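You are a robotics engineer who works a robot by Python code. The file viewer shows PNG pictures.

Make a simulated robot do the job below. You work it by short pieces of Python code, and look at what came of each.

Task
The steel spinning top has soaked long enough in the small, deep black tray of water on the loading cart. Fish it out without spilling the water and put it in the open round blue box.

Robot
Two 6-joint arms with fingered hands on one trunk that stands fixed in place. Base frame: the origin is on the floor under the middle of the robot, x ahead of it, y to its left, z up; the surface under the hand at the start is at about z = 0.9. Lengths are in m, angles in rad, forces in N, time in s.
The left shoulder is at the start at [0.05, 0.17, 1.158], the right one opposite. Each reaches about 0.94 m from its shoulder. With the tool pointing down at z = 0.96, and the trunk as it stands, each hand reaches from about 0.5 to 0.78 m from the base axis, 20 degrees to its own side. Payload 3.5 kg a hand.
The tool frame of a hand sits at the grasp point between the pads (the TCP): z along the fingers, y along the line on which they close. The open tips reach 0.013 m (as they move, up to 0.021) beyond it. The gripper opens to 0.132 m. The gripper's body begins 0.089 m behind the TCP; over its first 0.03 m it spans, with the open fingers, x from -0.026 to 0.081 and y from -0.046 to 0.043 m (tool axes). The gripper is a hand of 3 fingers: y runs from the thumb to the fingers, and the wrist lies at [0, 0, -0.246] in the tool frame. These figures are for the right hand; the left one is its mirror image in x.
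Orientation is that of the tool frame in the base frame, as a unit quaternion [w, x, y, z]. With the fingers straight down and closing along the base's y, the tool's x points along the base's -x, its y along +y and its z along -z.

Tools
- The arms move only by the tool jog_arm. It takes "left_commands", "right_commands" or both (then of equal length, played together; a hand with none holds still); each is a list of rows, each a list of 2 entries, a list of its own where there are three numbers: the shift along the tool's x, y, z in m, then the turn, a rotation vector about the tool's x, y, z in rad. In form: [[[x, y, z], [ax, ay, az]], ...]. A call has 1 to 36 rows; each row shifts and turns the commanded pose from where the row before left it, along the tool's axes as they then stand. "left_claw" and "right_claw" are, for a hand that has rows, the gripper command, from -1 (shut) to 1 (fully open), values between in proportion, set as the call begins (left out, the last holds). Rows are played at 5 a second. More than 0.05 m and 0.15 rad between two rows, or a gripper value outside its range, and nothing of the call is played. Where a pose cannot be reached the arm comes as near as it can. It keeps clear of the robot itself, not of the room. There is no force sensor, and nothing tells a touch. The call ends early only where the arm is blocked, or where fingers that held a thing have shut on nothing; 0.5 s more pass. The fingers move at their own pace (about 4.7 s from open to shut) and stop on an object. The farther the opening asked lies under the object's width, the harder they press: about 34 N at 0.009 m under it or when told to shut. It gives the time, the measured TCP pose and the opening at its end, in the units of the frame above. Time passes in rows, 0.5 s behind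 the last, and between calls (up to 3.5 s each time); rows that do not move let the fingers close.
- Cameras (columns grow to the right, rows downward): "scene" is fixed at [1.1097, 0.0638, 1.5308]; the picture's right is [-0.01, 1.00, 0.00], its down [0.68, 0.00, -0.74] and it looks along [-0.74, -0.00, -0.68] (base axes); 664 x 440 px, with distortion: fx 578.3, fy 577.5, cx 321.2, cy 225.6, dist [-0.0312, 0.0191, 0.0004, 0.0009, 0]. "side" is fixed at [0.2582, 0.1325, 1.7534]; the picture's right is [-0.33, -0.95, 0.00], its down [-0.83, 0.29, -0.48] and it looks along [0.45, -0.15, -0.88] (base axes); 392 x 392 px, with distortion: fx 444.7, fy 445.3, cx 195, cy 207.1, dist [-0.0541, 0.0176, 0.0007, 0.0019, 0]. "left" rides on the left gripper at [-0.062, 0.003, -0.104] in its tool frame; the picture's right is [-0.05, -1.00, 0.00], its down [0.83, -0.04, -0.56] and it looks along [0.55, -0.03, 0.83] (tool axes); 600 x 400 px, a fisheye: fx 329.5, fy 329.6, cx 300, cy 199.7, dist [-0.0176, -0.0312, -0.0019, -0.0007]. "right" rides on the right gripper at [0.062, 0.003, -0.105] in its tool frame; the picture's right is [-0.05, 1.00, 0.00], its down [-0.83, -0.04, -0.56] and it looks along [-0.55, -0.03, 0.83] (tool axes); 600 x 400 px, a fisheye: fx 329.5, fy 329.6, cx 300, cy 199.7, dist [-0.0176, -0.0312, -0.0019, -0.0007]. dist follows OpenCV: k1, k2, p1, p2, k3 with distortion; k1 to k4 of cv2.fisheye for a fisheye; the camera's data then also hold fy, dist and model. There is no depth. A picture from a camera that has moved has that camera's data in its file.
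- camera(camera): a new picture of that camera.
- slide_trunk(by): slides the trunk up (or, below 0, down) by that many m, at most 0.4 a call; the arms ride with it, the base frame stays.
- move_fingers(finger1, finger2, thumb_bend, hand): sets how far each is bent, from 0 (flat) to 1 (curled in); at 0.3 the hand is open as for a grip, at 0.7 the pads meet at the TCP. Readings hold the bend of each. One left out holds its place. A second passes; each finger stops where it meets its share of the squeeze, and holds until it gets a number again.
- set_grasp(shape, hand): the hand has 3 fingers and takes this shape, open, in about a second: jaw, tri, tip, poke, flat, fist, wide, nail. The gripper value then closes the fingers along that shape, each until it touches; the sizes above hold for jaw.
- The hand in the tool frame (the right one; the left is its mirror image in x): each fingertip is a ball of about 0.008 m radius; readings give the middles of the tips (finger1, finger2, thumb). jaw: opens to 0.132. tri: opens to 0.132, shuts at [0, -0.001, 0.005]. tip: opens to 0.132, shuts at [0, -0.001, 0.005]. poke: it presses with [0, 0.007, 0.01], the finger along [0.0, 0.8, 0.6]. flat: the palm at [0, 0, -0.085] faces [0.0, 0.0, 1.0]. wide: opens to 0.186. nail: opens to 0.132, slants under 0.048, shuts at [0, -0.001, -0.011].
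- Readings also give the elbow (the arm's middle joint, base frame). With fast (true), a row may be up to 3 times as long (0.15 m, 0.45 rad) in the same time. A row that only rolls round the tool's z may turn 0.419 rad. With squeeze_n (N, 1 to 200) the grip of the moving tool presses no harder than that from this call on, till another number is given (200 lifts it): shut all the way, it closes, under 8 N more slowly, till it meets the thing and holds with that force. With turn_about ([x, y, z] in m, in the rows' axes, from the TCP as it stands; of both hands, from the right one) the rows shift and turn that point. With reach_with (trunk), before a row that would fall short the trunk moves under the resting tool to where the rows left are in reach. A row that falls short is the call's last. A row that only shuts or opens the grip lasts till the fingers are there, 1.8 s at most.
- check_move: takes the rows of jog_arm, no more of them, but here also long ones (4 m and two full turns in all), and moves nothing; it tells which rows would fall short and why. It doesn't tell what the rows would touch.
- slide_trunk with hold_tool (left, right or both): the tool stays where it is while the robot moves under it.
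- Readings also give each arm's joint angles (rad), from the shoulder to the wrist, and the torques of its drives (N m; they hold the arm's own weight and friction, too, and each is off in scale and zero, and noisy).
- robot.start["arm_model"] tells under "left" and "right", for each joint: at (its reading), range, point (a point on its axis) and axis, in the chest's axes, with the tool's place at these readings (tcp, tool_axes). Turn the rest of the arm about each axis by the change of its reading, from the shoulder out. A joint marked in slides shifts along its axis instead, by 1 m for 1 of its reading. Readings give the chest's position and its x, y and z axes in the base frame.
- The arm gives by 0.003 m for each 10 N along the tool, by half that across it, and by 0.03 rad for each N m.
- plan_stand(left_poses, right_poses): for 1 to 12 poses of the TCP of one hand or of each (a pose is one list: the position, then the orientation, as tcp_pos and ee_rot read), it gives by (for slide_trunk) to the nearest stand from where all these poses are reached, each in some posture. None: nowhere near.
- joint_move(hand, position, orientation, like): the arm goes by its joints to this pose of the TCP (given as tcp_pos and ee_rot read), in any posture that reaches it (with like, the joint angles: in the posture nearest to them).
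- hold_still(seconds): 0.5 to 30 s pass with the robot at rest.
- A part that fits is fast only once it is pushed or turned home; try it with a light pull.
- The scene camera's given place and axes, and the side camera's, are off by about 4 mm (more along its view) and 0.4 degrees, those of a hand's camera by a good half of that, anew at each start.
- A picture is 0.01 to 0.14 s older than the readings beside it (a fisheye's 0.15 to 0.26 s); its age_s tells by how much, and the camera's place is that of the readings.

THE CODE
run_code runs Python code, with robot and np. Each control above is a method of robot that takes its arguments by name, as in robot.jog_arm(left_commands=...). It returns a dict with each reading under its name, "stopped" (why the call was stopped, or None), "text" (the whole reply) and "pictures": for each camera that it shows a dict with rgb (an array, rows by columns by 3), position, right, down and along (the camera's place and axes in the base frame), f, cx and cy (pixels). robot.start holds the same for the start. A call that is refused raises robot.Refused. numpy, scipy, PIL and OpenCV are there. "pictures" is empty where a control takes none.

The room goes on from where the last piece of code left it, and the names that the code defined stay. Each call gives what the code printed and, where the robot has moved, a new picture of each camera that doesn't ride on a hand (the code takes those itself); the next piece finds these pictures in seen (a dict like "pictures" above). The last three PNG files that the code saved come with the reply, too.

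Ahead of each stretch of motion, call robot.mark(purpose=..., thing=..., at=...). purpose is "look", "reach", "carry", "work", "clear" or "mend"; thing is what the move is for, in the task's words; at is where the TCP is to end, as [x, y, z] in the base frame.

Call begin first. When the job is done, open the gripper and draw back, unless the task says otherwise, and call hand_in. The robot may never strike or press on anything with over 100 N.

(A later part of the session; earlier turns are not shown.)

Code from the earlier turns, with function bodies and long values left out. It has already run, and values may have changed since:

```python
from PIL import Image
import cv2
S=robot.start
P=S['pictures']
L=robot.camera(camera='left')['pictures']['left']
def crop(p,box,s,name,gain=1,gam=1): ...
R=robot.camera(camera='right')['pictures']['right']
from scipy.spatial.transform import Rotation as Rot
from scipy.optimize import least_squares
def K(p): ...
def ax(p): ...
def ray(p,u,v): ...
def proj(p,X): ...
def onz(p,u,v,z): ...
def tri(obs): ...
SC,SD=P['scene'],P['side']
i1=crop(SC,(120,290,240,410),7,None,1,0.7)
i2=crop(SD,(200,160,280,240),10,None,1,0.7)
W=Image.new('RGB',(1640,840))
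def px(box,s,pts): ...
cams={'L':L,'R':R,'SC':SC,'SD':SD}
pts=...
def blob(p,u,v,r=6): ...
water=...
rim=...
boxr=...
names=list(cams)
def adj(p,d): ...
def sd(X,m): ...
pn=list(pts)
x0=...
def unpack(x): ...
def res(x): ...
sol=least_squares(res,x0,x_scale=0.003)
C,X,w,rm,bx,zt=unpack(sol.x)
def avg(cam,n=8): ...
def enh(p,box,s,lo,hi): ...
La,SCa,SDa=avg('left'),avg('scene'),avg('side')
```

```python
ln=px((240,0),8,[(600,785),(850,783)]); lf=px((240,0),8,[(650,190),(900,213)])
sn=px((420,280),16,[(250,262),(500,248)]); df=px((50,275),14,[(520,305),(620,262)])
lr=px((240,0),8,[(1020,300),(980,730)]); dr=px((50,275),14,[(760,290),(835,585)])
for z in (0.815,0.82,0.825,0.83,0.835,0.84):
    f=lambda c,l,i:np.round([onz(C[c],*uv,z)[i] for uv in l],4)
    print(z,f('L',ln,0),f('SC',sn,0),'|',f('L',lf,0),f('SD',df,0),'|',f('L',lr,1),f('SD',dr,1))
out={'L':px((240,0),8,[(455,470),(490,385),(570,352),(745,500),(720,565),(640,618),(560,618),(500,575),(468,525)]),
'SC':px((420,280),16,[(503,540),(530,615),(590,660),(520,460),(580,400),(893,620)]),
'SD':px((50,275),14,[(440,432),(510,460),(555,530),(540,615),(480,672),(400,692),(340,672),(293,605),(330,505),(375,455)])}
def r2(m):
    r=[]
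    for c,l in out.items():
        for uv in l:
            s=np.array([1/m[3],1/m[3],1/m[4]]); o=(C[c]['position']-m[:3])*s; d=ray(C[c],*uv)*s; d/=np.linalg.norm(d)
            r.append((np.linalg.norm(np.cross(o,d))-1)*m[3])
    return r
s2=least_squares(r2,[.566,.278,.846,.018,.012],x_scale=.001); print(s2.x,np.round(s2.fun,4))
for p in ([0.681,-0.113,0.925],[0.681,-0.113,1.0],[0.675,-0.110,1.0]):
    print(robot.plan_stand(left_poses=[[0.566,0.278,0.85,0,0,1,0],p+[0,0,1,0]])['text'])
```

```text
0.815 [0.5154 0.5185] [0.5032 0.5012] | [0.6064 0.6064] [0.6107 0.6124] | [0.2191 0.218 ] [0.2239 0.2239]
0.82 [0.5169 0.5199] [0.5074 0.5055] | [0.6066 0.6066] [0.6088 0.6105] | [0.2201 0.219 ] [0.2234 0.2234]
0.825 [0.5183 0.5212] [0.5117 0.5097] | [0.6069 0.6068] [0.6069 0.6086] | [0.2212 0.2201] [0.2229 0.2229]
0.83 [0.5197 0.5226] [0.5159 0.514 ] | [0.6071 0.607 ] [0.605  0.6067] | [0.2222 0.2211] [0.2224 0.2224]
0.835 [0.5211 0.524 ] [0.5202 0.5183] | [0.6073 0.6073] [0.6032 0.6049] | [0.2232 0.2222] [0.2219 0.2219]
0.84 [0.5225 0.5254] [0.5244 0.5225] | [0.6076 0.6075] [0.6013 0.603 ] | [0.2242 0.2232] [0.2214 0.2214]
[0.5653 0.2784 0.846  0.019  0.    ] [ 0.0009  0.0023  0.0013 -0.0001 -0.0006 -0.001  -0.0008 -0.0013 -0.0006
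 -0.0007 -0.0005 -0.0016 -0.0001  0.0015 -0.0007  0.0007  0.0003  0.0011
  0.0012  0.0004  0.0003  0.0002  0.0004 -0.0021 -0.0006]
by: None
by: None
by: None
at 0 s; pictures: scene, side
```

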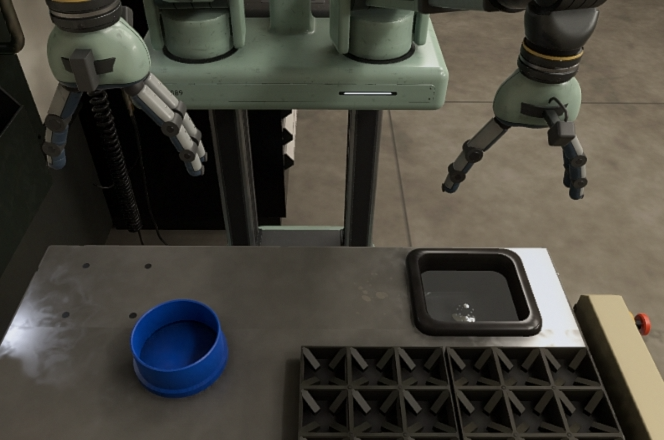

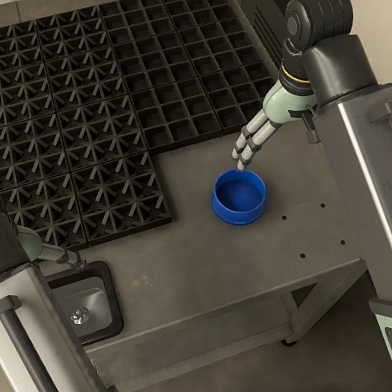

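```python
def Rq(q): return Rot.from_quat([q[1],q[2],q[3],q[0]])
def qR(r): q=r.as_quat(); return [float(q[3]),float(q[0]),float(q[1]),float(q[2])]
D=Rq([0,0,1,0])
for h in('left','right'):
  for p in ([0.566,0.278,0.85],[0.566,0.278,1.0],[0.681,-0.113,0.925],[0.681,-0.113,1.0],[0.66,-0.10,1.0],[0.64,-0.09,1.0],[0.6,0.05,1.0]):
    print(h,p,robot.plan_stand(**{h+'_poses':[p+[0,0,1,0]]})['text'])
cmd={'left':(np.array(S['left_tcp_pos']),Rq(S['left_ee_rot'])),'right':(np.array(S['right_tcp_pos']),Rq(S['right_ee_rot']))}
def rows(h,poses,start=None):
    p,r=start or cmd[h]; o=[]
    for P_,R_ in poses:
        o.append([r.inv().apply(np.array(P_)-p).tolist(),(r.inv()*R_).as_rotvec().tolist()]); p,r=np.array(P_),R_
    return o
lp=[([0.566,0.278,0.85],D),([0.566,0.278,1.0],D),([0.681,-0.113,1.0],D),([0.681,-0.113,0.925],D)]
print(robot.check_move(left_commands=rows('left',lp))['text'])
rp=[([0.52,-0.33,1.17],D)]*4
print(robot.check_move(left_commands=rows('left',lp),right_commands=rows('right',rp))['text'])
```

```text
left [0.566, 0.278, 0.85] by: 0.0
left [0.566, 0.278, 1.0] by: 0.0
left [0.681, -0.113, 0.925] by: None
left [0.681, -0.113, 1.0] by: None
left [0.66, -0.1, 1.0] by: None
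left [0.64, -0.09, 1.0] by: None
left [0.6, 0.05, 1.0] by: 0.0
right [0.566, 0.278, 0.85] by: None
right [0.566, 0.278, 1.0] by: None
right [0.681, -0.113, 0.925] by: 0.0
right [0.681, -0.113, 1.0] by: 0.0
right [0.66, -0.1, 1.0] by: 0.0
right [0.64, -0.09, 1.0] by: 0.0
right [0.6, 0.05, 1.0] by: 0.0
left hand would fall short: row 3, 4 (row 3: the arm would meet the other arm; short by 0.081 m and 0.0 rad; no clear posture reaches the last pose from here; it does with the tool turned by [0.0, -0.524, 0.0] rad about the base axes; with reach_with the robot looks for a place from which the rows are in reach)
left fingertips at the last pose, as now bent (base frame): [[0.693, -0.039, 0.921], [0.669, -0.039, 0.921], [0.681, -0.188, 0.922]]
right hand would fall short: row 1, 2, 3, 4 (row 1: joint 5 at its end (1 is at the shoulder); short by 0.14 m and 0.017 rad; the last pose is in reach with the trunk moved by 0.05 m; with reach_with the robot looks for a place from which the rows are in reach)
left fingertips at the last pose, as now bent (base frame): [[0.693, -0.039, 0.921], [0.669, -0.039, 0.921], [0.681, -0.188, 0.922]]
right fingertips at the last pose, as now bent (base frame): [[0.507, -0.256, 1.166], [0.531, -0.256, 1.166], [0.519, -0.405, 1.167]]
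at 0 s; pictures: scene, side
```

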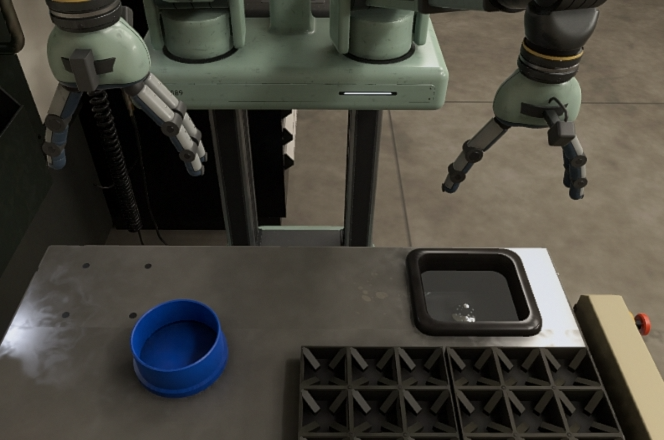

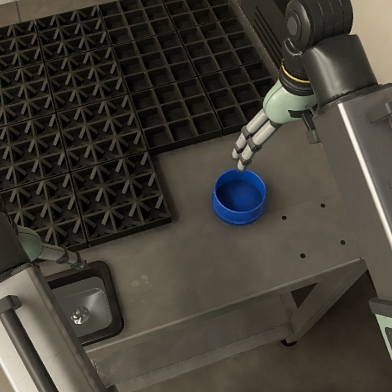

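```python
Ra=avg('right')
crop(Ra,(0,0,300,400),3,'a.png',1.2,0.5)
crop(SCa,(0,0,250,440),3,'b.png',1.2,0.5)
crop(SDa,(192,0,392,392),3,'c.png',1.2,0.5)
for y in (-0.2,-0.23,-0.26,-0.29,-0.32):
    x=0.05+np.sqrt(0.57**2-(y+0.17)**2)
    rp=[([x,y,1.1705],D)]*4
    t=robot.check_move(left_commands=rows('left',lp),right_commands=rows('right',rp))['text']
    print(y,[l for l in t.split('\n') if 'fingertips' not in l])
```

```text
-0.2 ['left hand would fall short: row 4 (row 4: the arm would meet the other arm; short by 0.061 m and 0.0 rad; no clear posture reaches the last pose from here; it does with the tool turned by [0.0, -0.524, 0.0] rad about the base axes; with reach_with the robot looks for a place from which the rows are in reach)']
-0.23 ['every row is in reach']
-0.26 ['every row is in reach']
-0.29 ['every row is in reach']
-0.32 ['every row is in reach']
at 0 s; pictures: scene, side, a.png, b.png, c.png
```

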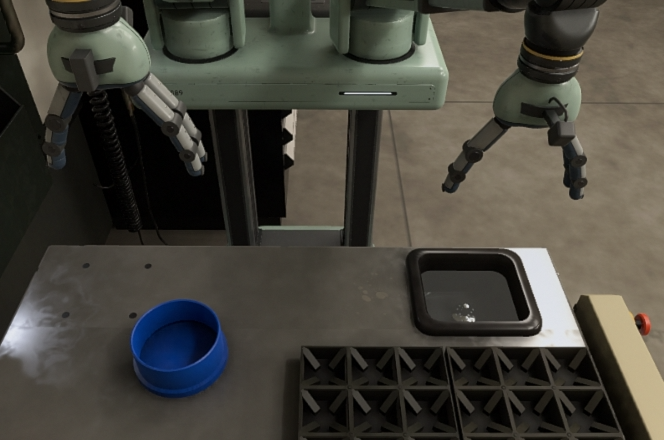

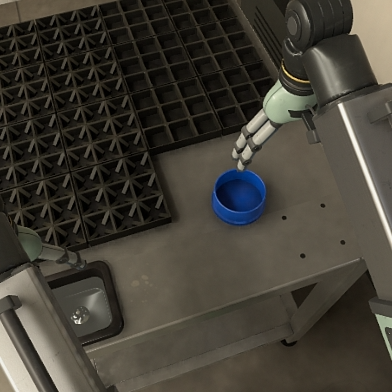

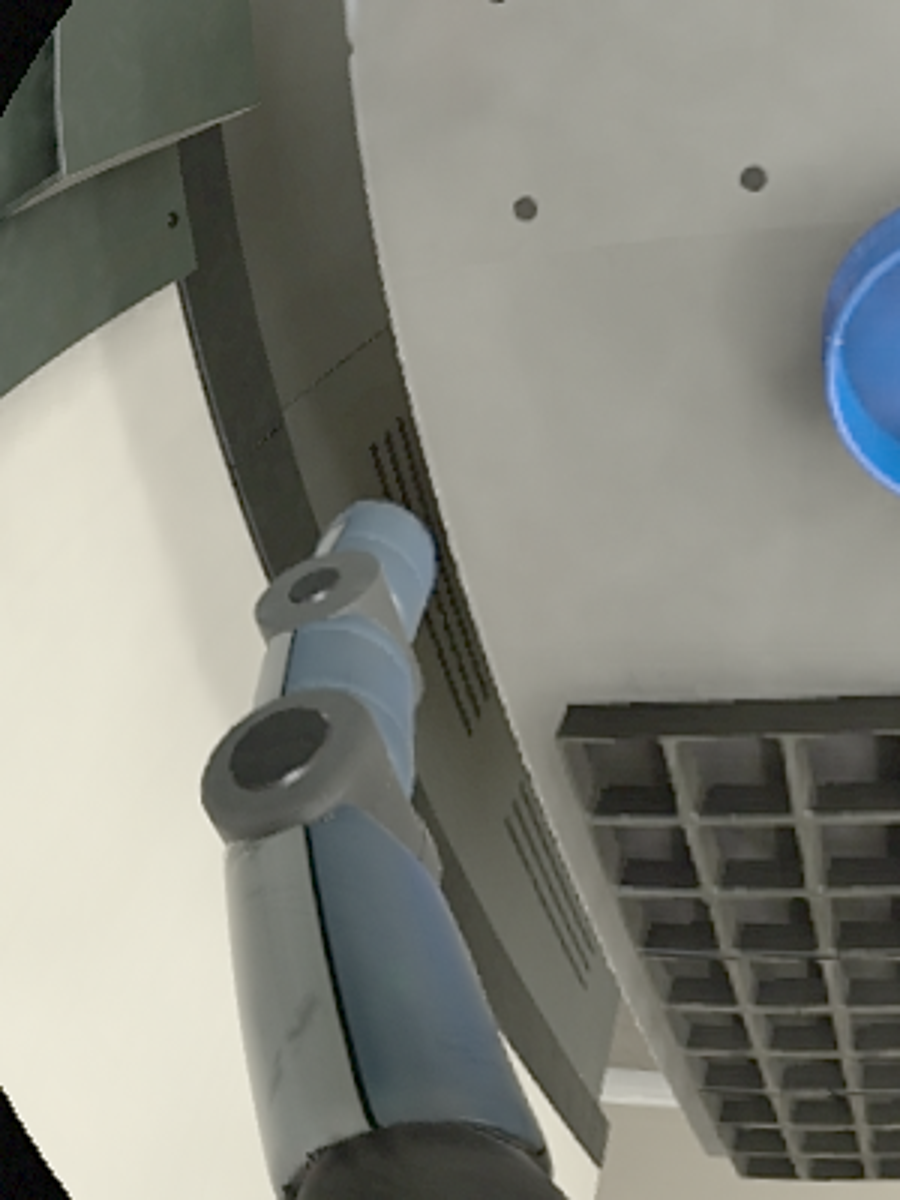

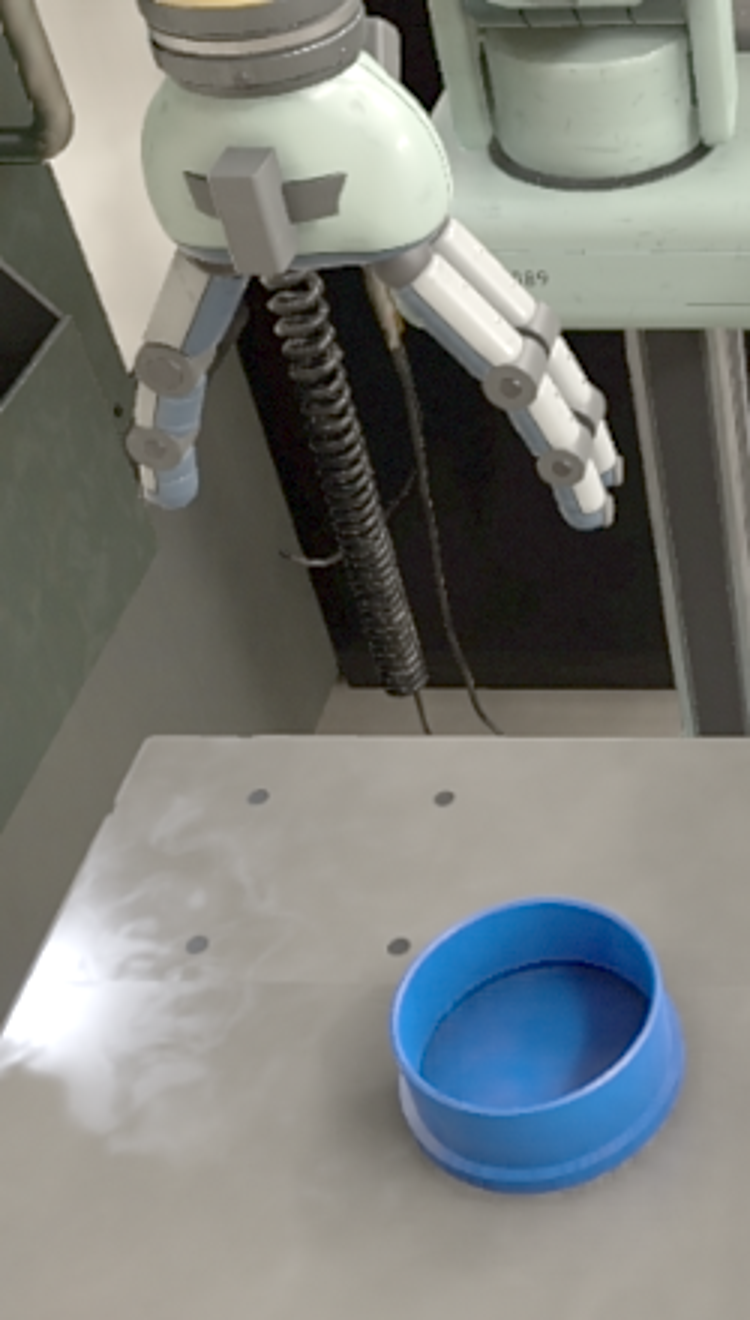

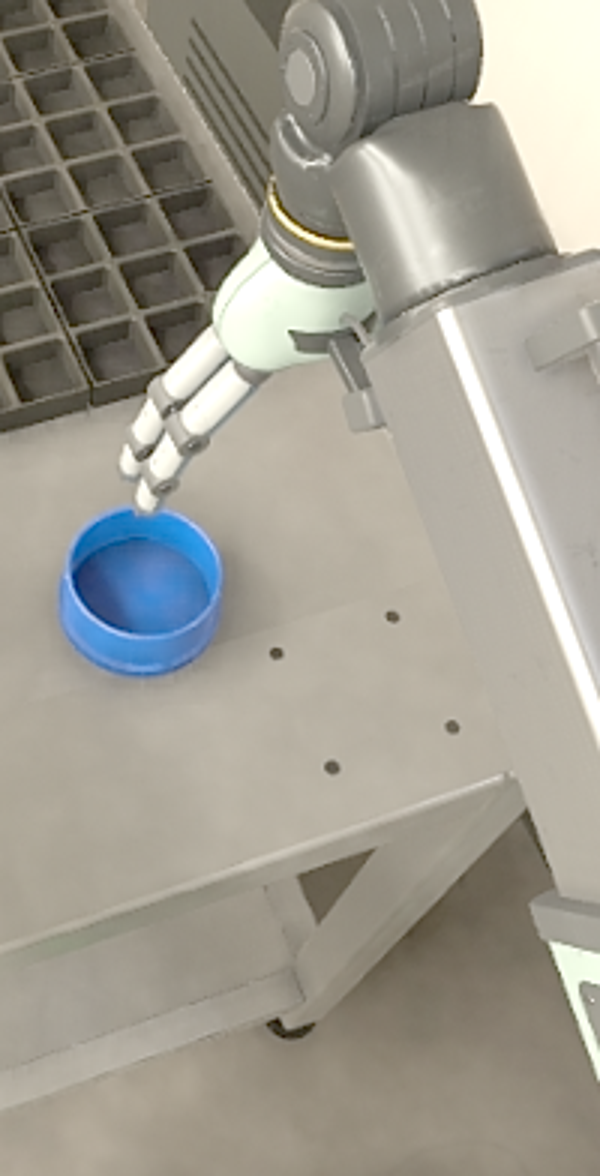

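```python
def ease(n): t=np.arange(1,n+1)/n; return t*t*(3-2*t)
def line(h,P_,n,R_=None):
    p,r=cmd[h]; R_=R_ or r; rv=(r.inv()*R_).as_rotvec()
    return [(p+(np.array(P_)-p)*s, r*Rot.from_rotvec(rv*s)) for s in ease(n)]
def play(left=None,right=None,**kw):
    a={}
    if left: a['left_commands']=rows('left',left)
    if right: a['right_commands']=rows('right',right)
    o=robot.jog_arm(**a,**kw)
    if left: cmd['left']=(np.array(left[-1][0]),left[-1][1])
    if right: cmd['right']=(np.array(right[-1][0]),right[-1][1])
    print('stopped',o['stopped']); print('\n'.join(l for l in o['text'].split('\n') if not l.startswith('right') or right)); return o
claw=lambda g:-1+2*g/0.132
robot.mark(purpose='reach',thing='steel spinning top',at=[0.566,0.2785,0.945])
o=play(line('left',[0.566,0.2785,0.945],12,D),left_claw=claw(0.060))
L2=avg('left',4); L2=avg('left',6)
crop(L2,(0,0,600,400),2,'a.png',1,0.7)
u,v=proj(L2,[0.566,0.278,0.85])[0].astype(int); print(u,v)
b2=(u-50,v-50,u+50,v+50)
W=Image.new('RGB',(1800,900)); W.paste(enh(L2,b2,9,35,110),(0,0)); W.paste(enh(L2,b2,9,0,255),(900,0)); W.save('b.png')
```

```text
stopped None
time: 3.9
left_tcp_pos: [0.5669, 0.2782, 0.9459]
left_ee_rot: [0.0, 0.0, 1.0, 0.0]
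left_finger_gap: 0.0594
left_shape: jaw
left_bend: [0.52, 0.52, 0.52]
left_fingertips: [[-0.0115, 0.0377, 0.005], [0.0118, 0.0377, 0.0045], [0.0004, -0.039, 0.0035]]
left_joint angles: [0.206, 1.637, 0.0, 0.108, 0.0, -1.637, 1.365]
left_joint torques: [-0.06, 14.74, -0.28, 0.81, 0.02, -0.02, 0.05]
left_elbow: [0.4665, 0.2579, 1.1879]
left joints allow a turn about the tool's z of: [4.363, -1.571]
trunk travel left (down, up): [-0.643, 0.067]
chest position: [-0.0001, 0.0008, 1.1566]
chest axes: [[1.0, 0.0, -0.0002], [0.0, 1.0, -0.0002], [0.0002, 0.0002, 1.0]]
301 104
at 4 s; pictures: scene, side, a.png, b.png
```

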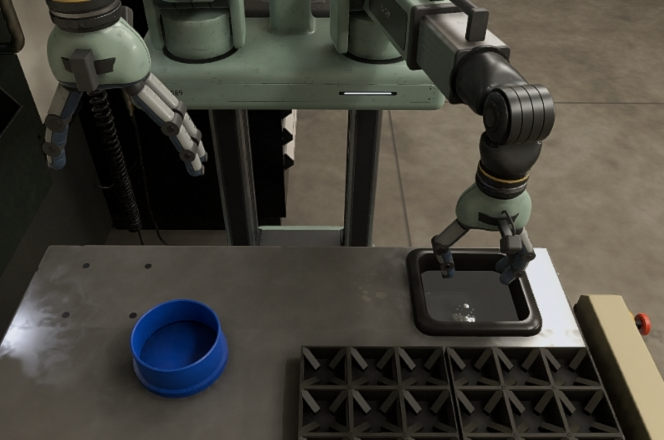

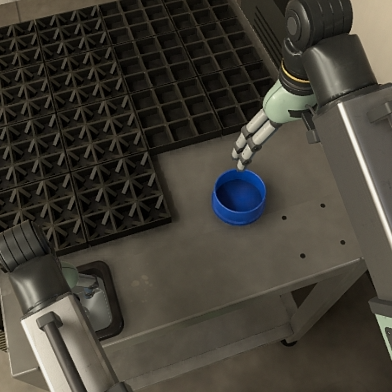

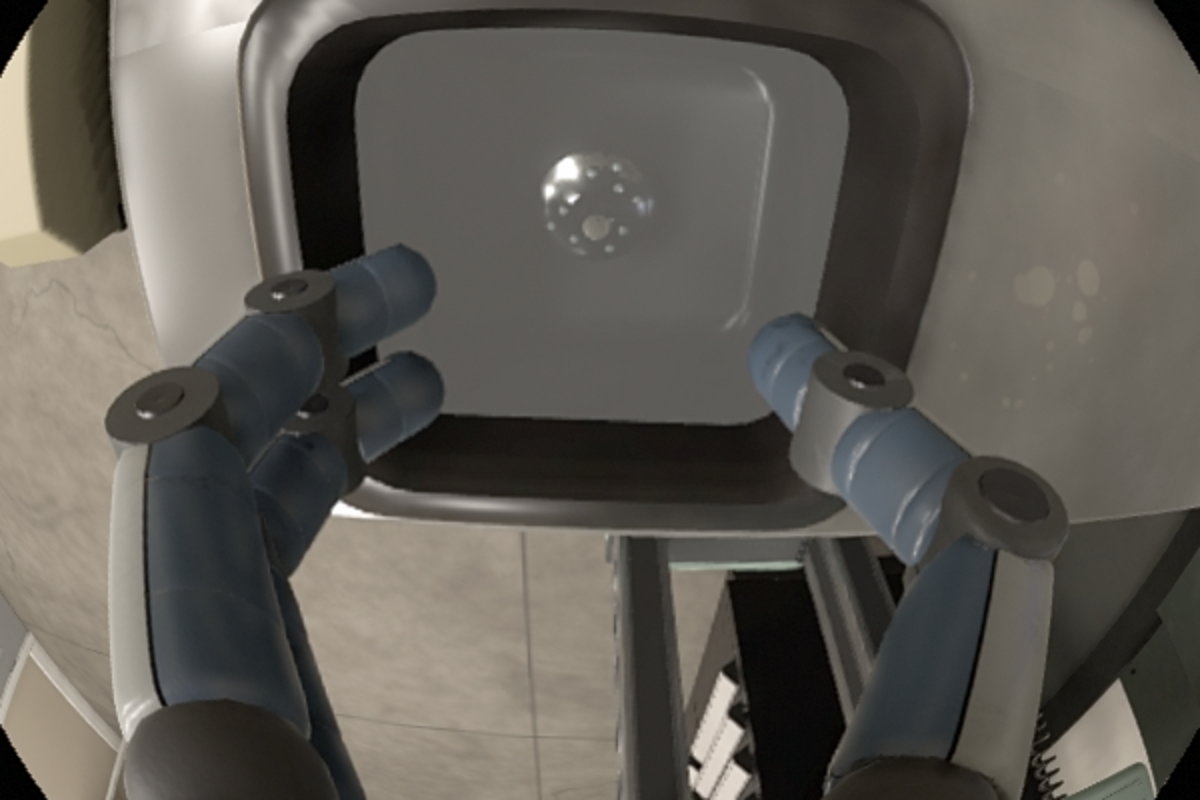

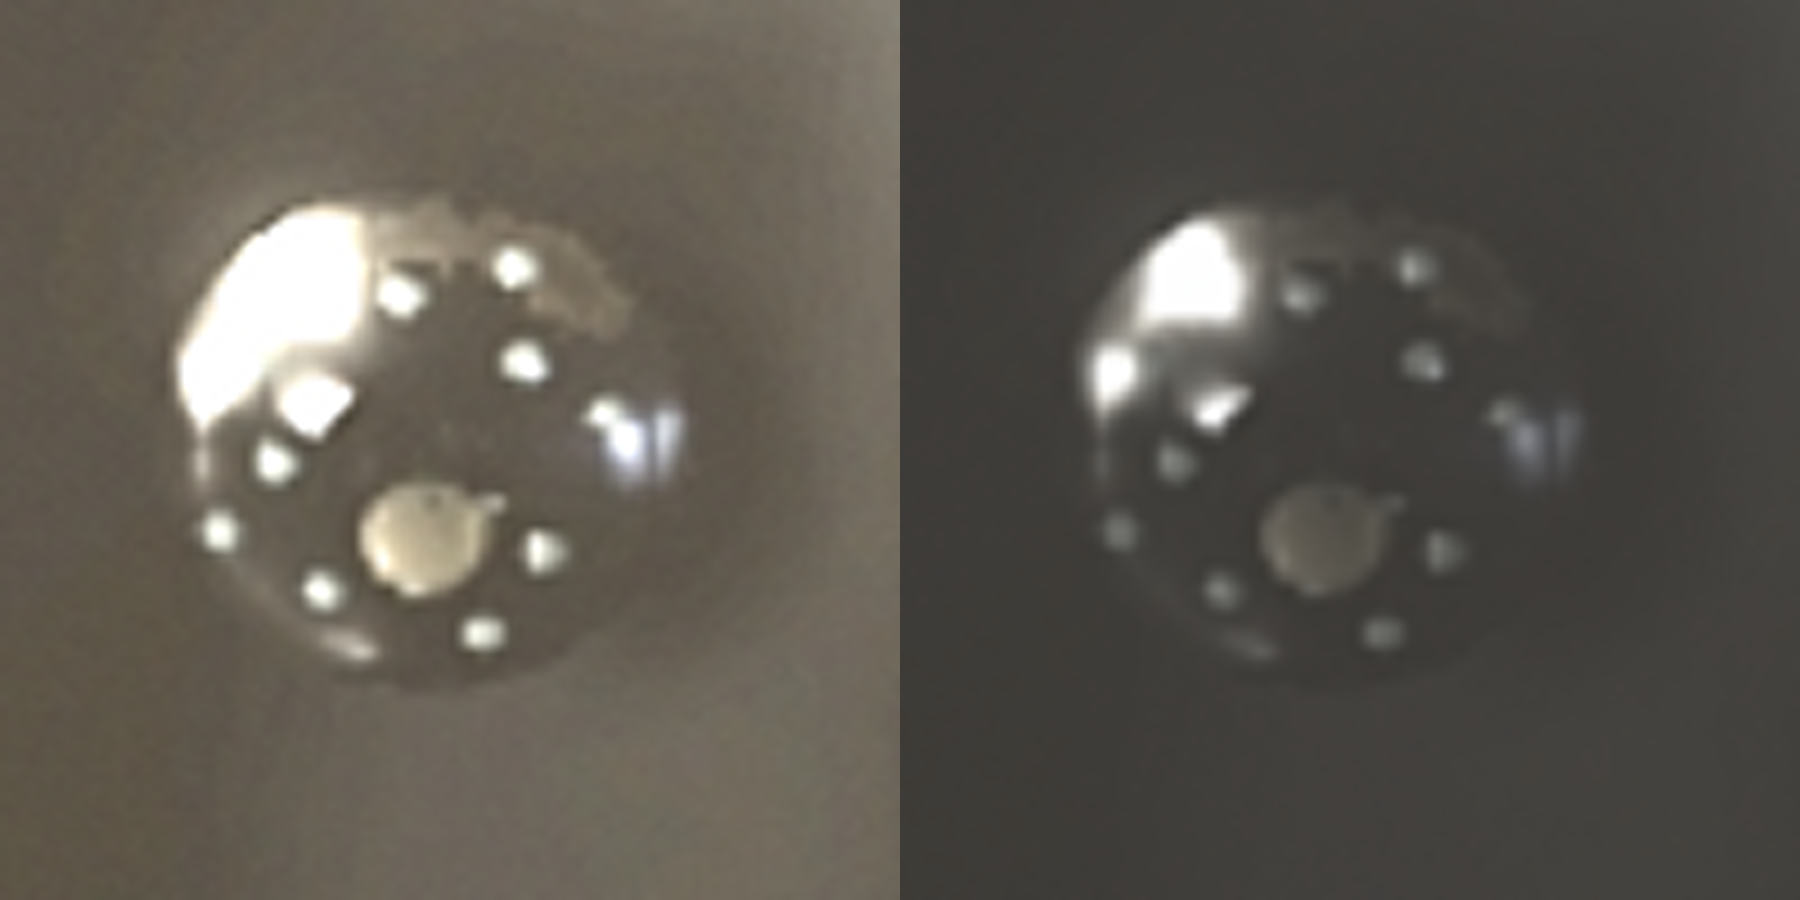

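```python
def toolray(p,o,u,v):
    r=Rq(o['left_ee_rot']); return r.inv().apply(p['position']-np.array(o['left_tcp_pos'])), r.inv().apply(ray(p,u,v))
def onx(p,o,u,v,x):
    a,d=toolray(p,o,u/2-.5,v/2-.5); return a+d*(x-a[0])/d[0]
for n,u,v,xs in [('f1 knuckle hub',163,402,(-.022,-.025)),('f1 knuckle out',107,418,(-.022,-.025)),('f1 j2',290,290,(-.022,)),('f1 tip',397,286,(-.012,)),('f2 tip',407,390,(.012,)),('th hub',1012,497,(-.01,-.013)),('th out',1068,520,(-.01,-.013)),('th j2',862,378,(-.01,)),('th tip',788,353,(0,))]:
    print(n,[onx(L2,o,u,v,x) for x in xs])
SC2=avg('scene',4)
crop(SC2,(400,170,560,340),6,'a.png',1.1,0.55)
print('stem',tri([(L,*pts['stem']['L']),(L2,b2[0]+423/9-.5,b2[1]+538/9-.5),(C['SC'],*pts['stem']['SC']),(C['SD'],*pts['stem']['SD'])]))
print('stem',tri([(L,*pts['stem']['L']),(L2,b2[0]+423/9-.5,b2[1]+538/9-.5)]))
e=[onz(L2,*uv,0.846) for uv in px(b2,9,[(182,430),(688,435),(435,200),(435,690)])]; print(np.array(e),np.mean(e,0))
```

```text
f1 knuckle hub [array([-0.022 ,  0.054 , -0.0519]), array([-0.025 ,  0.0502, -0.056 ])]
f1 knuckle out [array([-0.022 ,  0.0612, -0.0559]), array([-0.025 ,  0.0568, -0.0598])]
f1 j2 [array([-0.022 ,  0.0493, -0.0208])]
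f1 tip [array([-0.012 ,  0.0393,  0.003 ])]
f2 tip [array([0.012 , 0.04  , 0.0045])]
th hub [array([-0.01  , -0.0561, -0.0489]), array([-0.013 , -0.0526, -0.0523])]
th out [array([-0.01  , -0.0645, -0.0543]), array([-0.013 , -0.0605, -0.0573])]
th j2 [array([-0.01  , -0.0416, -0.0192])]
th tip [array([ 0.    , -0.0368,  0.0059])]
stem (array([0.5657, 0.2791, 0.8668]), [array([0.2, 1.3]), array([ 2.2, -0.1]), array([0.4, 0.7]), array([-0.6, -0. ])])
stem (array([0.5689, 0.2802, 0.8769]), [array([-0.3, -0.1]), array([0.5, 0.2])])
[[0.5661 0.2979 0.846 ]
 [0.5676 0.2616 0.846 ]
 [0.584  0.2806 0.846 ]
 [0.5466 0.2787 0.846 ]] [0.5661 0.2797 0.846 ]
at 4 s; pictures: a.png
```

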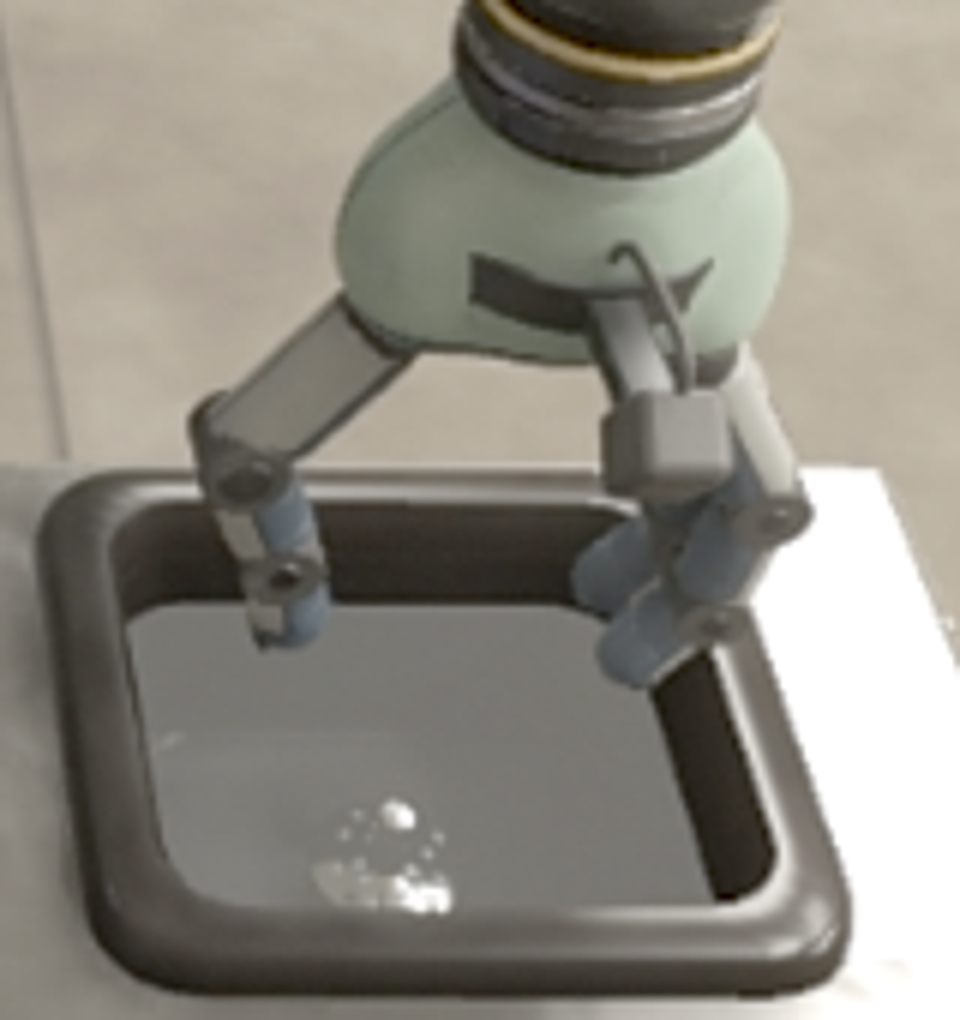

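```python
dL=sol.x[:6]
L2c=adj(L2,dL)
bl=px(b2,9,[(402,295),(515,268),(525,362),(603,413),(543,551),(483,633),(322,591),(220,531),(275,463),(492,503),(423,538)])
bs=np.array(px((420,280),16,[(633,412),(598,464),(640,545),(578,552),(652,583),(675,648),(778,560),(820,515),(848,472),(845,585),(678,440),(665,472),(745,400)]))
for uv in bl:
    c=[]
    for j,b in enumerate(bs):
        Xb,er=tri([(L2c,*uv),(C['SC'],*b)]); e_=np.abs(er[1]).max()
        if e_<0.7 and 0.84<Xb[2]<0.875: c.append((j,float(round(np.hypot(Xb[0]-.5655,Xb[1]-.2786),4)),float(Xb[2]),float(e_)))
    print(np.round(uv,1),c)
# box floor
fs=px((120,290),7,[(145,440),(200,335),(300,255),(450,213),(580,232),(670,295)])
fd=px((200,160),10,[(170,290),(260,220),(380,192),(500,225),(590,310),(620,400)])
fr=px((0,0),2,[(570,255),(600,292),(650,308),(705,290),(735,245)])
for z in (0.90,0.904,0.908,0.912,0.916):
    print(z,[np.round([np.linalg.norm(onz(C[c],*uv,z)[:2]-bx[:2]) for uv in l],4) for c,l in(('SC',fs),('SD',fd),('R',fr))])
for n,(u1,v1),(u2,v2) in [('f1 hub',(163,402),(777,520)),('f1 j2',(290,290),(718,627)),('th hub',(1012,497),(243,480)),('th j2',(862,378),(283,578)),('f1 tip',(397,286),(632,655)),('f2 tip',(407,390),(604,580)),('th tip',(788,353),(295,615))]:
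    Xb,er=tri([(L2c,u1/2-.5,v1/2-.5),(C['SC'],400+u2/6-.5,170+v2/6-.5)]); print(n,D.inv().apply(Xb-np.array(o['left_tcp_pos'])),er)
wl=px((0,0),2,[(356,110),(362,230),(848,120),(835,220),(820,300),(480,29),(600,31),(720,41),(470,415),(600,420),(720,424)])
print(np.array([onz(L2c,*uv,w[2]) for uv in wl]))
```

```text
[295.2  86.3] [(7, 0.0183, 0.8747, 0.2)]
[307.7  83.3] [(5, 0.015, 0.85, 0.4)]
[308.8  93.7] [(4, 0.0098, 0.8512, 0.5)]
[317.5  99.4] [(2, 0.0122, 0.8579, 0.6), (3, 0.0127, 0.8506, 0.6), (11, 0.0144, 0.8718, 0.0)]
[310.8 114.7] [(1, 0.0109, 0.8506, 0.6)]
[304.2 123.8] [(0, 0.0137, 0.8509, 0.4)]
[286.3 119.2] []
[274.9 112.5] [(8, 0.0155, 0.8511, 0.4)]
[281.1 104.9] [(7, 0.0107, 0.8514, 0.4), (8, 0.0109, 0.8622, 0.3)]
[305.2 109.4] [(2, 0.0071, 0.841, 0.1), (11, 0.0046, 0.8565, 0.5)]
[297.5 113.3] [(12, 0.0005, 0.869, 0.4)]
0.9 [array([0.0565, 0.0597, 0.0616, 0.0611, 0.0588, 0.0555]), array([0.0565, 0.0579, 0.06  , 0.0592, 0.0566, 0.054 ]), array([0.0519, 0.0554, 0.0586, 0.059 , 0.0562])]
0.904 [array([0.0547, 0.057 , 0.0583, 0.0579, 0.0562, 0.0539]), array([0.0553, 0.0558, 0.0575, 0.0568, 0.0548, 0.0531]), array([0.0511, 0.0538, 0.0567, 0.0572, 0.055 ])]
0.908 [array([0.053 , 0.0543, 0.055 , 0.0546, 0.0537, 0.0525]), array([0.0542, 0.0537, 0.055 , 0.0544, 0.0531, 0.0524]), array([0.0503, 0.0523, 0.0547, 0.0554, 0.0538])]
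0.912 [array([0.0515, 0.0517, 0.0518, 0.0514, 0.0512, 0.0512]), array([0.0531, 0.0517, 0.0524, 0.052 , 0.0515, 0.0517]), array([0.0496, 0.0508, 0.0528, 0.0536, 0.0527])]
0.916 [array([0.0502, 0.0491, 0.0486, 0.0482, 0.0488, 0.0501]), array([0.0521, 0.0497, 0.0499, 0.0496, 0.0499, 0.0511]), array([0.0489, 0.0493, 0.0508, 0.0517, 0.0515])]
f1 hub [-0.0174  0.0581 -0.0448] [array([-0. ,  0.1]), array([0., 0.])]
f1 j2 [-0.0171  0.0535 -0.0099] [array([-0.4,  0.2]), array([-0.1,  0.1])]
th hub [-0.0088 -0.0573 -0.0472] [array([0. , 1.2]), array([0. , 0.3])]
th j2 [-0.008  -0.0436 -0.0156] [array([0.1, 0.4]), array([0.1, 0.1])]
f1 tip [-0.0103  0.0393  0.0069] [array([-0.5, -0. ]), array([-0.1,  0. ])]
f2 tip [0.0139 0.0391 0.0078] [array([1.2, 0.3]), array([0.4, 0.1])]
th tip [-0.0009 -0.0367  0.0044] [array([0.2, 0.4]), array([0.1, 0.1])]
[[0.6035 0.3438 0.8833]
 [0.5692 0.3444 0.8833]
 [0.6075 0.2156 0.8833]
 [0.579  0.2144 0.8833]
 [0.5543 0.2141 0.8833]
 [0.6236 0.3107 0.8833]
 [0.6235 0.2813 0.8833]
 [0.6235 0.2518 0.8833]
 [0.5086 0.3161 0.8833]
 [0.5089 0.2753 0.8833]
 [0.5093 0.2374 0.8833]]
at 4 s; pictures: none, as the robot has not moved
```

```python
robot.mark(purpose='reach',thing='steel spinning top',at=[0.566,0.279,0.866])
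o=robot.set_grasp(shape='tip',hand='left'); print('\n'.join(l for l in o['text'].split('\n') if l.startswith('left')))
L3=avg('left',3); L3=avg('left',3); crop(L3,(0,0,600,400),2,'a.png',1,0.7)
```

```text
left_tcp_pos: [0.5672, 0.2782, 0.9457]
left_ee_rot: [0.0, 0.0, 1.0, 0.0]
left_finger_gap: 0.1304
left_shape: tip
left_bend: [0.31, 0.31, 0.32]
left_fingertips: [[-0.0122, 0.0728, 0.005], [0.0112, 0.0729, 0.0056], [0.0, -0.0728, 0.0051]]
left_joint angles: [0.206, 1.637, 0.0, 0.108, 0.0, -1.637, 1.365]
left_joint torques: [-0.17, 15.03, -0.24, 0.89, 0.0, -0.04, 0.04]
left_elbow: [0.4665, 0.2579, 1.1879]
at 5 s; pictures: scene, side, a.png
```

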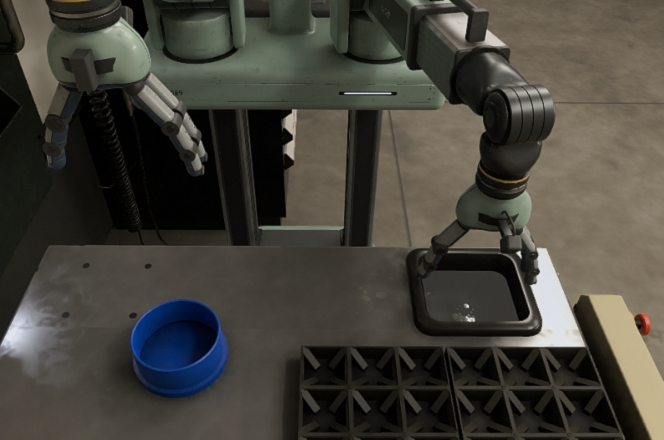

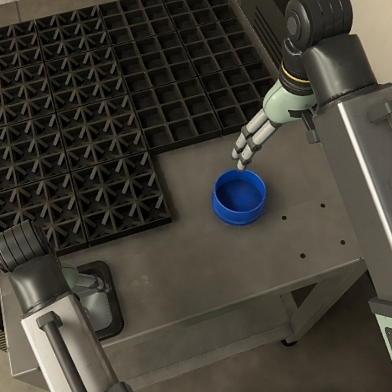

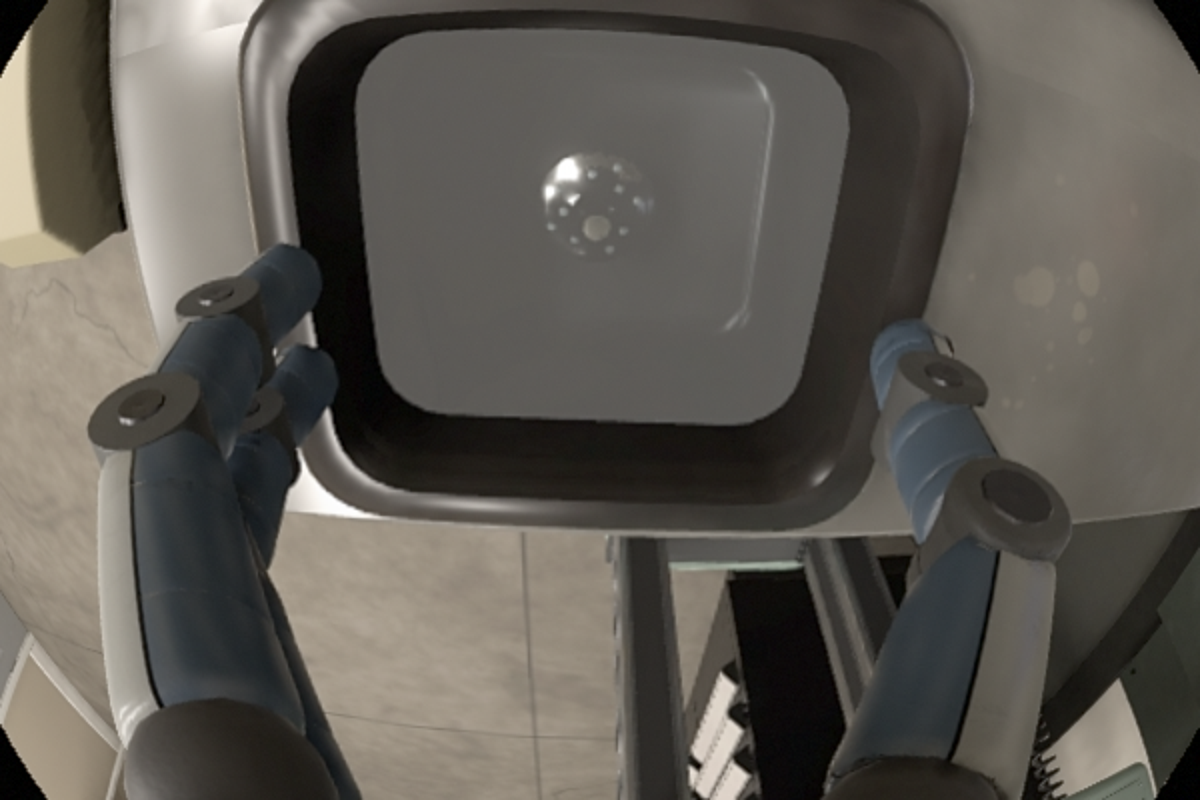

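```python
G=Rot.from_euler('z',38,degrees=True)*D
ctr=np.array([0.5658,0.2788,0])
pg=ctr-G.apply([0,0.0015,0])-np.array([0.0008,-0.0003,0])
print(pg)
o=play(line('left',[pg[0],pg[1],0.937],14,G),left_claw=claw(0.048))
L3=avg('left',3); crop(L3,(0,0,600,400),2,'a.png',1,0.7)
```

```text
[0.5659 0.2779 0.    ]
stopped None
time: 8.0
left_tcp_pos: [0.5653, 0.2783, 0.9372]
left_ee_rot: [-0.001, -0.326, 0.945, -0.001]
left_finger_gap: 0.0479
left_shape: tip
left_bend: [0.56, 0.56, 0.55]
left_fingertips: [[-0.0116, 0.0317, 0.0048], [0.0123, 0.0323, 0.0052], [0.0006, -0.0333, 0.0038]]
left_joint angles: [0.208, 1.621, 0.0, 0.108, 0.002, -1.623, 2.028]
left_joint torques: [-0.1, 15.5, -0.28, -0.06, 0.05, -0.16, 0.09]
left_elbow: [0.4666, 0.2613, 1.1797]
left joints allow a turn about the tool's z of: [4.887, -0.873]
trunk travel left (down, up): [-0.643, 0.067]
chest position: [-0.0001, 0.0008, 1.1566]
chest axes: [[1.0, 0.0, -0.0002], [0.0, 1.0, -0.0002], [0.0002, 0.0002, 1.0]]
at 8 s; pictures: scene, side, a.png
```

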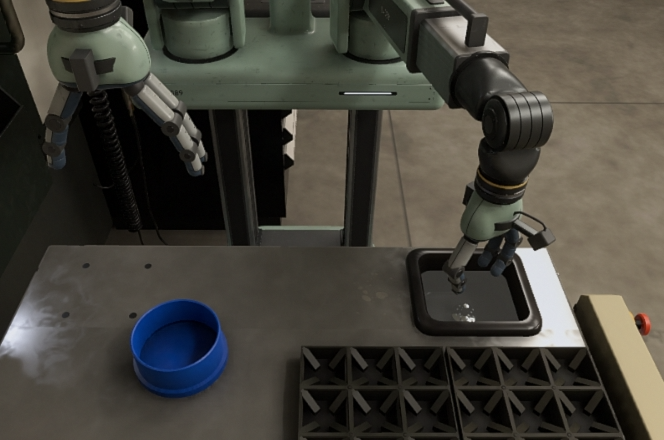

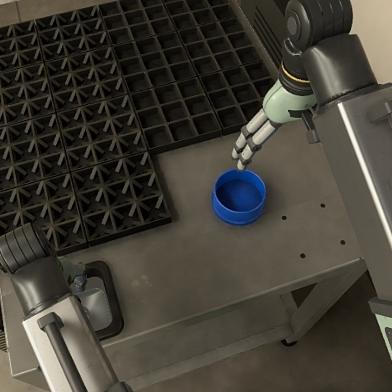

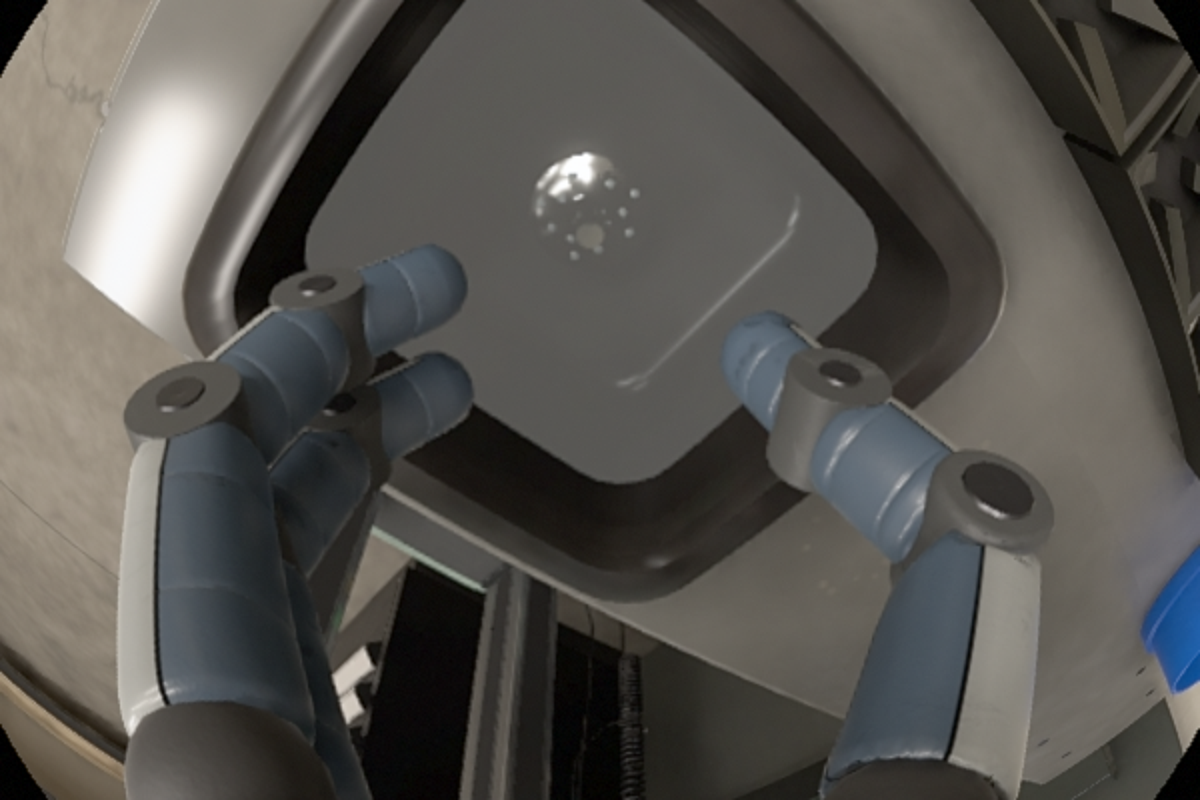

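```python
L3=avg('left',8); o3=o
u,v=proj(L3,[0.566,0.278,0.85])[0].astype(int); b3=(u-50,v-50,u+50,v+50); print(b3)
def overlay(p,pc,box,s,lo,hi,circles):
    im=np.array(enh(p,box,s,lo,hi)).copy()
    for (x,y,z,r,col) in circles:
        t=np.linspace(0,2*np.pi,60); uv=proj(pc,np.c_[x+r*np.cos(t),y+r*np.sin(t),np.full(60,z)])
        for a,b in (uv+.5-box[:2])*s: cv2.circle(im,(int(a),int(b)),2,col,-1)
    return Image.fromarray(im)
W=Image.new('RGB',(1800,900)); W.paste(enh(L3,b3,9,35,110),(0,0)); W.paste(overlay(L3,L3,b3,9,45,75,[(.5658,.2788,.846,.018,(255,0,0)),(.5658,.2788,.868,.004,(0,255,0))]),(900,0)); W.save('b.png')
```

```text
(np.int64(251), np.int64(60), np.int64(351), np.int64(160))
at 8 s; pictures: b.png
```

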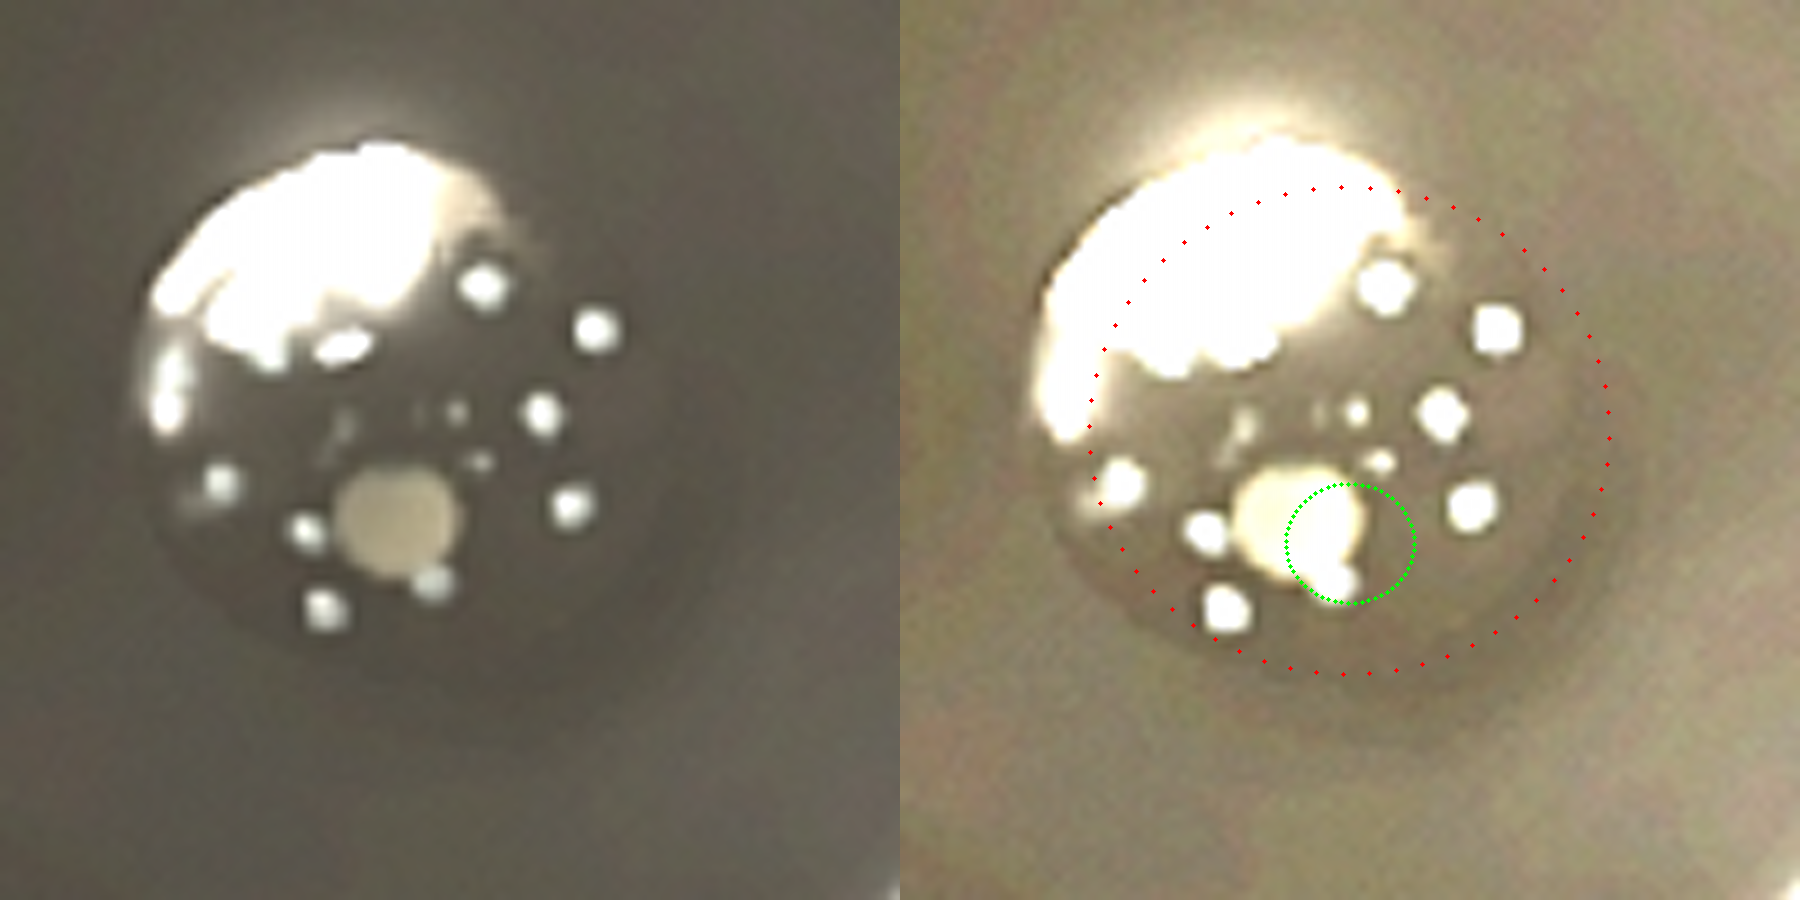

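```python
views={'L':(L,S),'L2':(L2,{'left_tcp_pos':[0.5669,0.2782,0.9459],'left_ee_rot':[0,0,1,0]}),'L3':(L3,o3)}
feat=[ # L(8x,240,0), L2(9x), L3(9x), SC(16x)
((610,511),(423,538),(397,520),(742,402)),
((594,402),(402,295),(484,286),None),
((651,390),(515,268),(596,330),(675,648)),
((655,439),(525,362),(542,414),(652,583)),
((699,468),(603,413),(573,507),(578,552)),
((666,542),(543,551),(432,582),(598,464)),
((634,587),(483,633),(326,610),(633,412)),
((597,556),(322,591),None,None),
((546,560),(220,531),(222,482),(848,472)),
]
for f in feat:
    Xb=onz(L2,*px(b2,9,[f[1]])[0],0.851); print(f[1],((proj(L3,Xb)[0]+.5-b3[:2])*9).round(),((proj(L,Xb)[0]+.5-(240,0))*8).round())
Xb=onz(L2,*px(b2,9,[(275,463)])[0],0.851); print(((proj(L3,Xb)[0]+.5-b3[:2])*9).round(),((proj(L,Xb)[0]+.5-(240,0))*8).round())
```

```text
(423, 538) [380. 504.] [595. 541.]
(402, 295) [529. 294.] [586. 411.]
(515, 268) [639. 341.] [646. 397.]
(525, 362) [583. 422.] [651. 447.]
(603, 413) [611. 509.] [692. 475.]
(543, 551) [470. 585.] [660. 549.]
(483, 633) [365. 617.] [627. 594.]
(322, 591) [260. 487.] [540. 570.]
(220, 531) [216. 375.] [486. 536.]
[309. 353.] [516. 499.]
at 8 s; pictures: none, as the robot has not moved
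```

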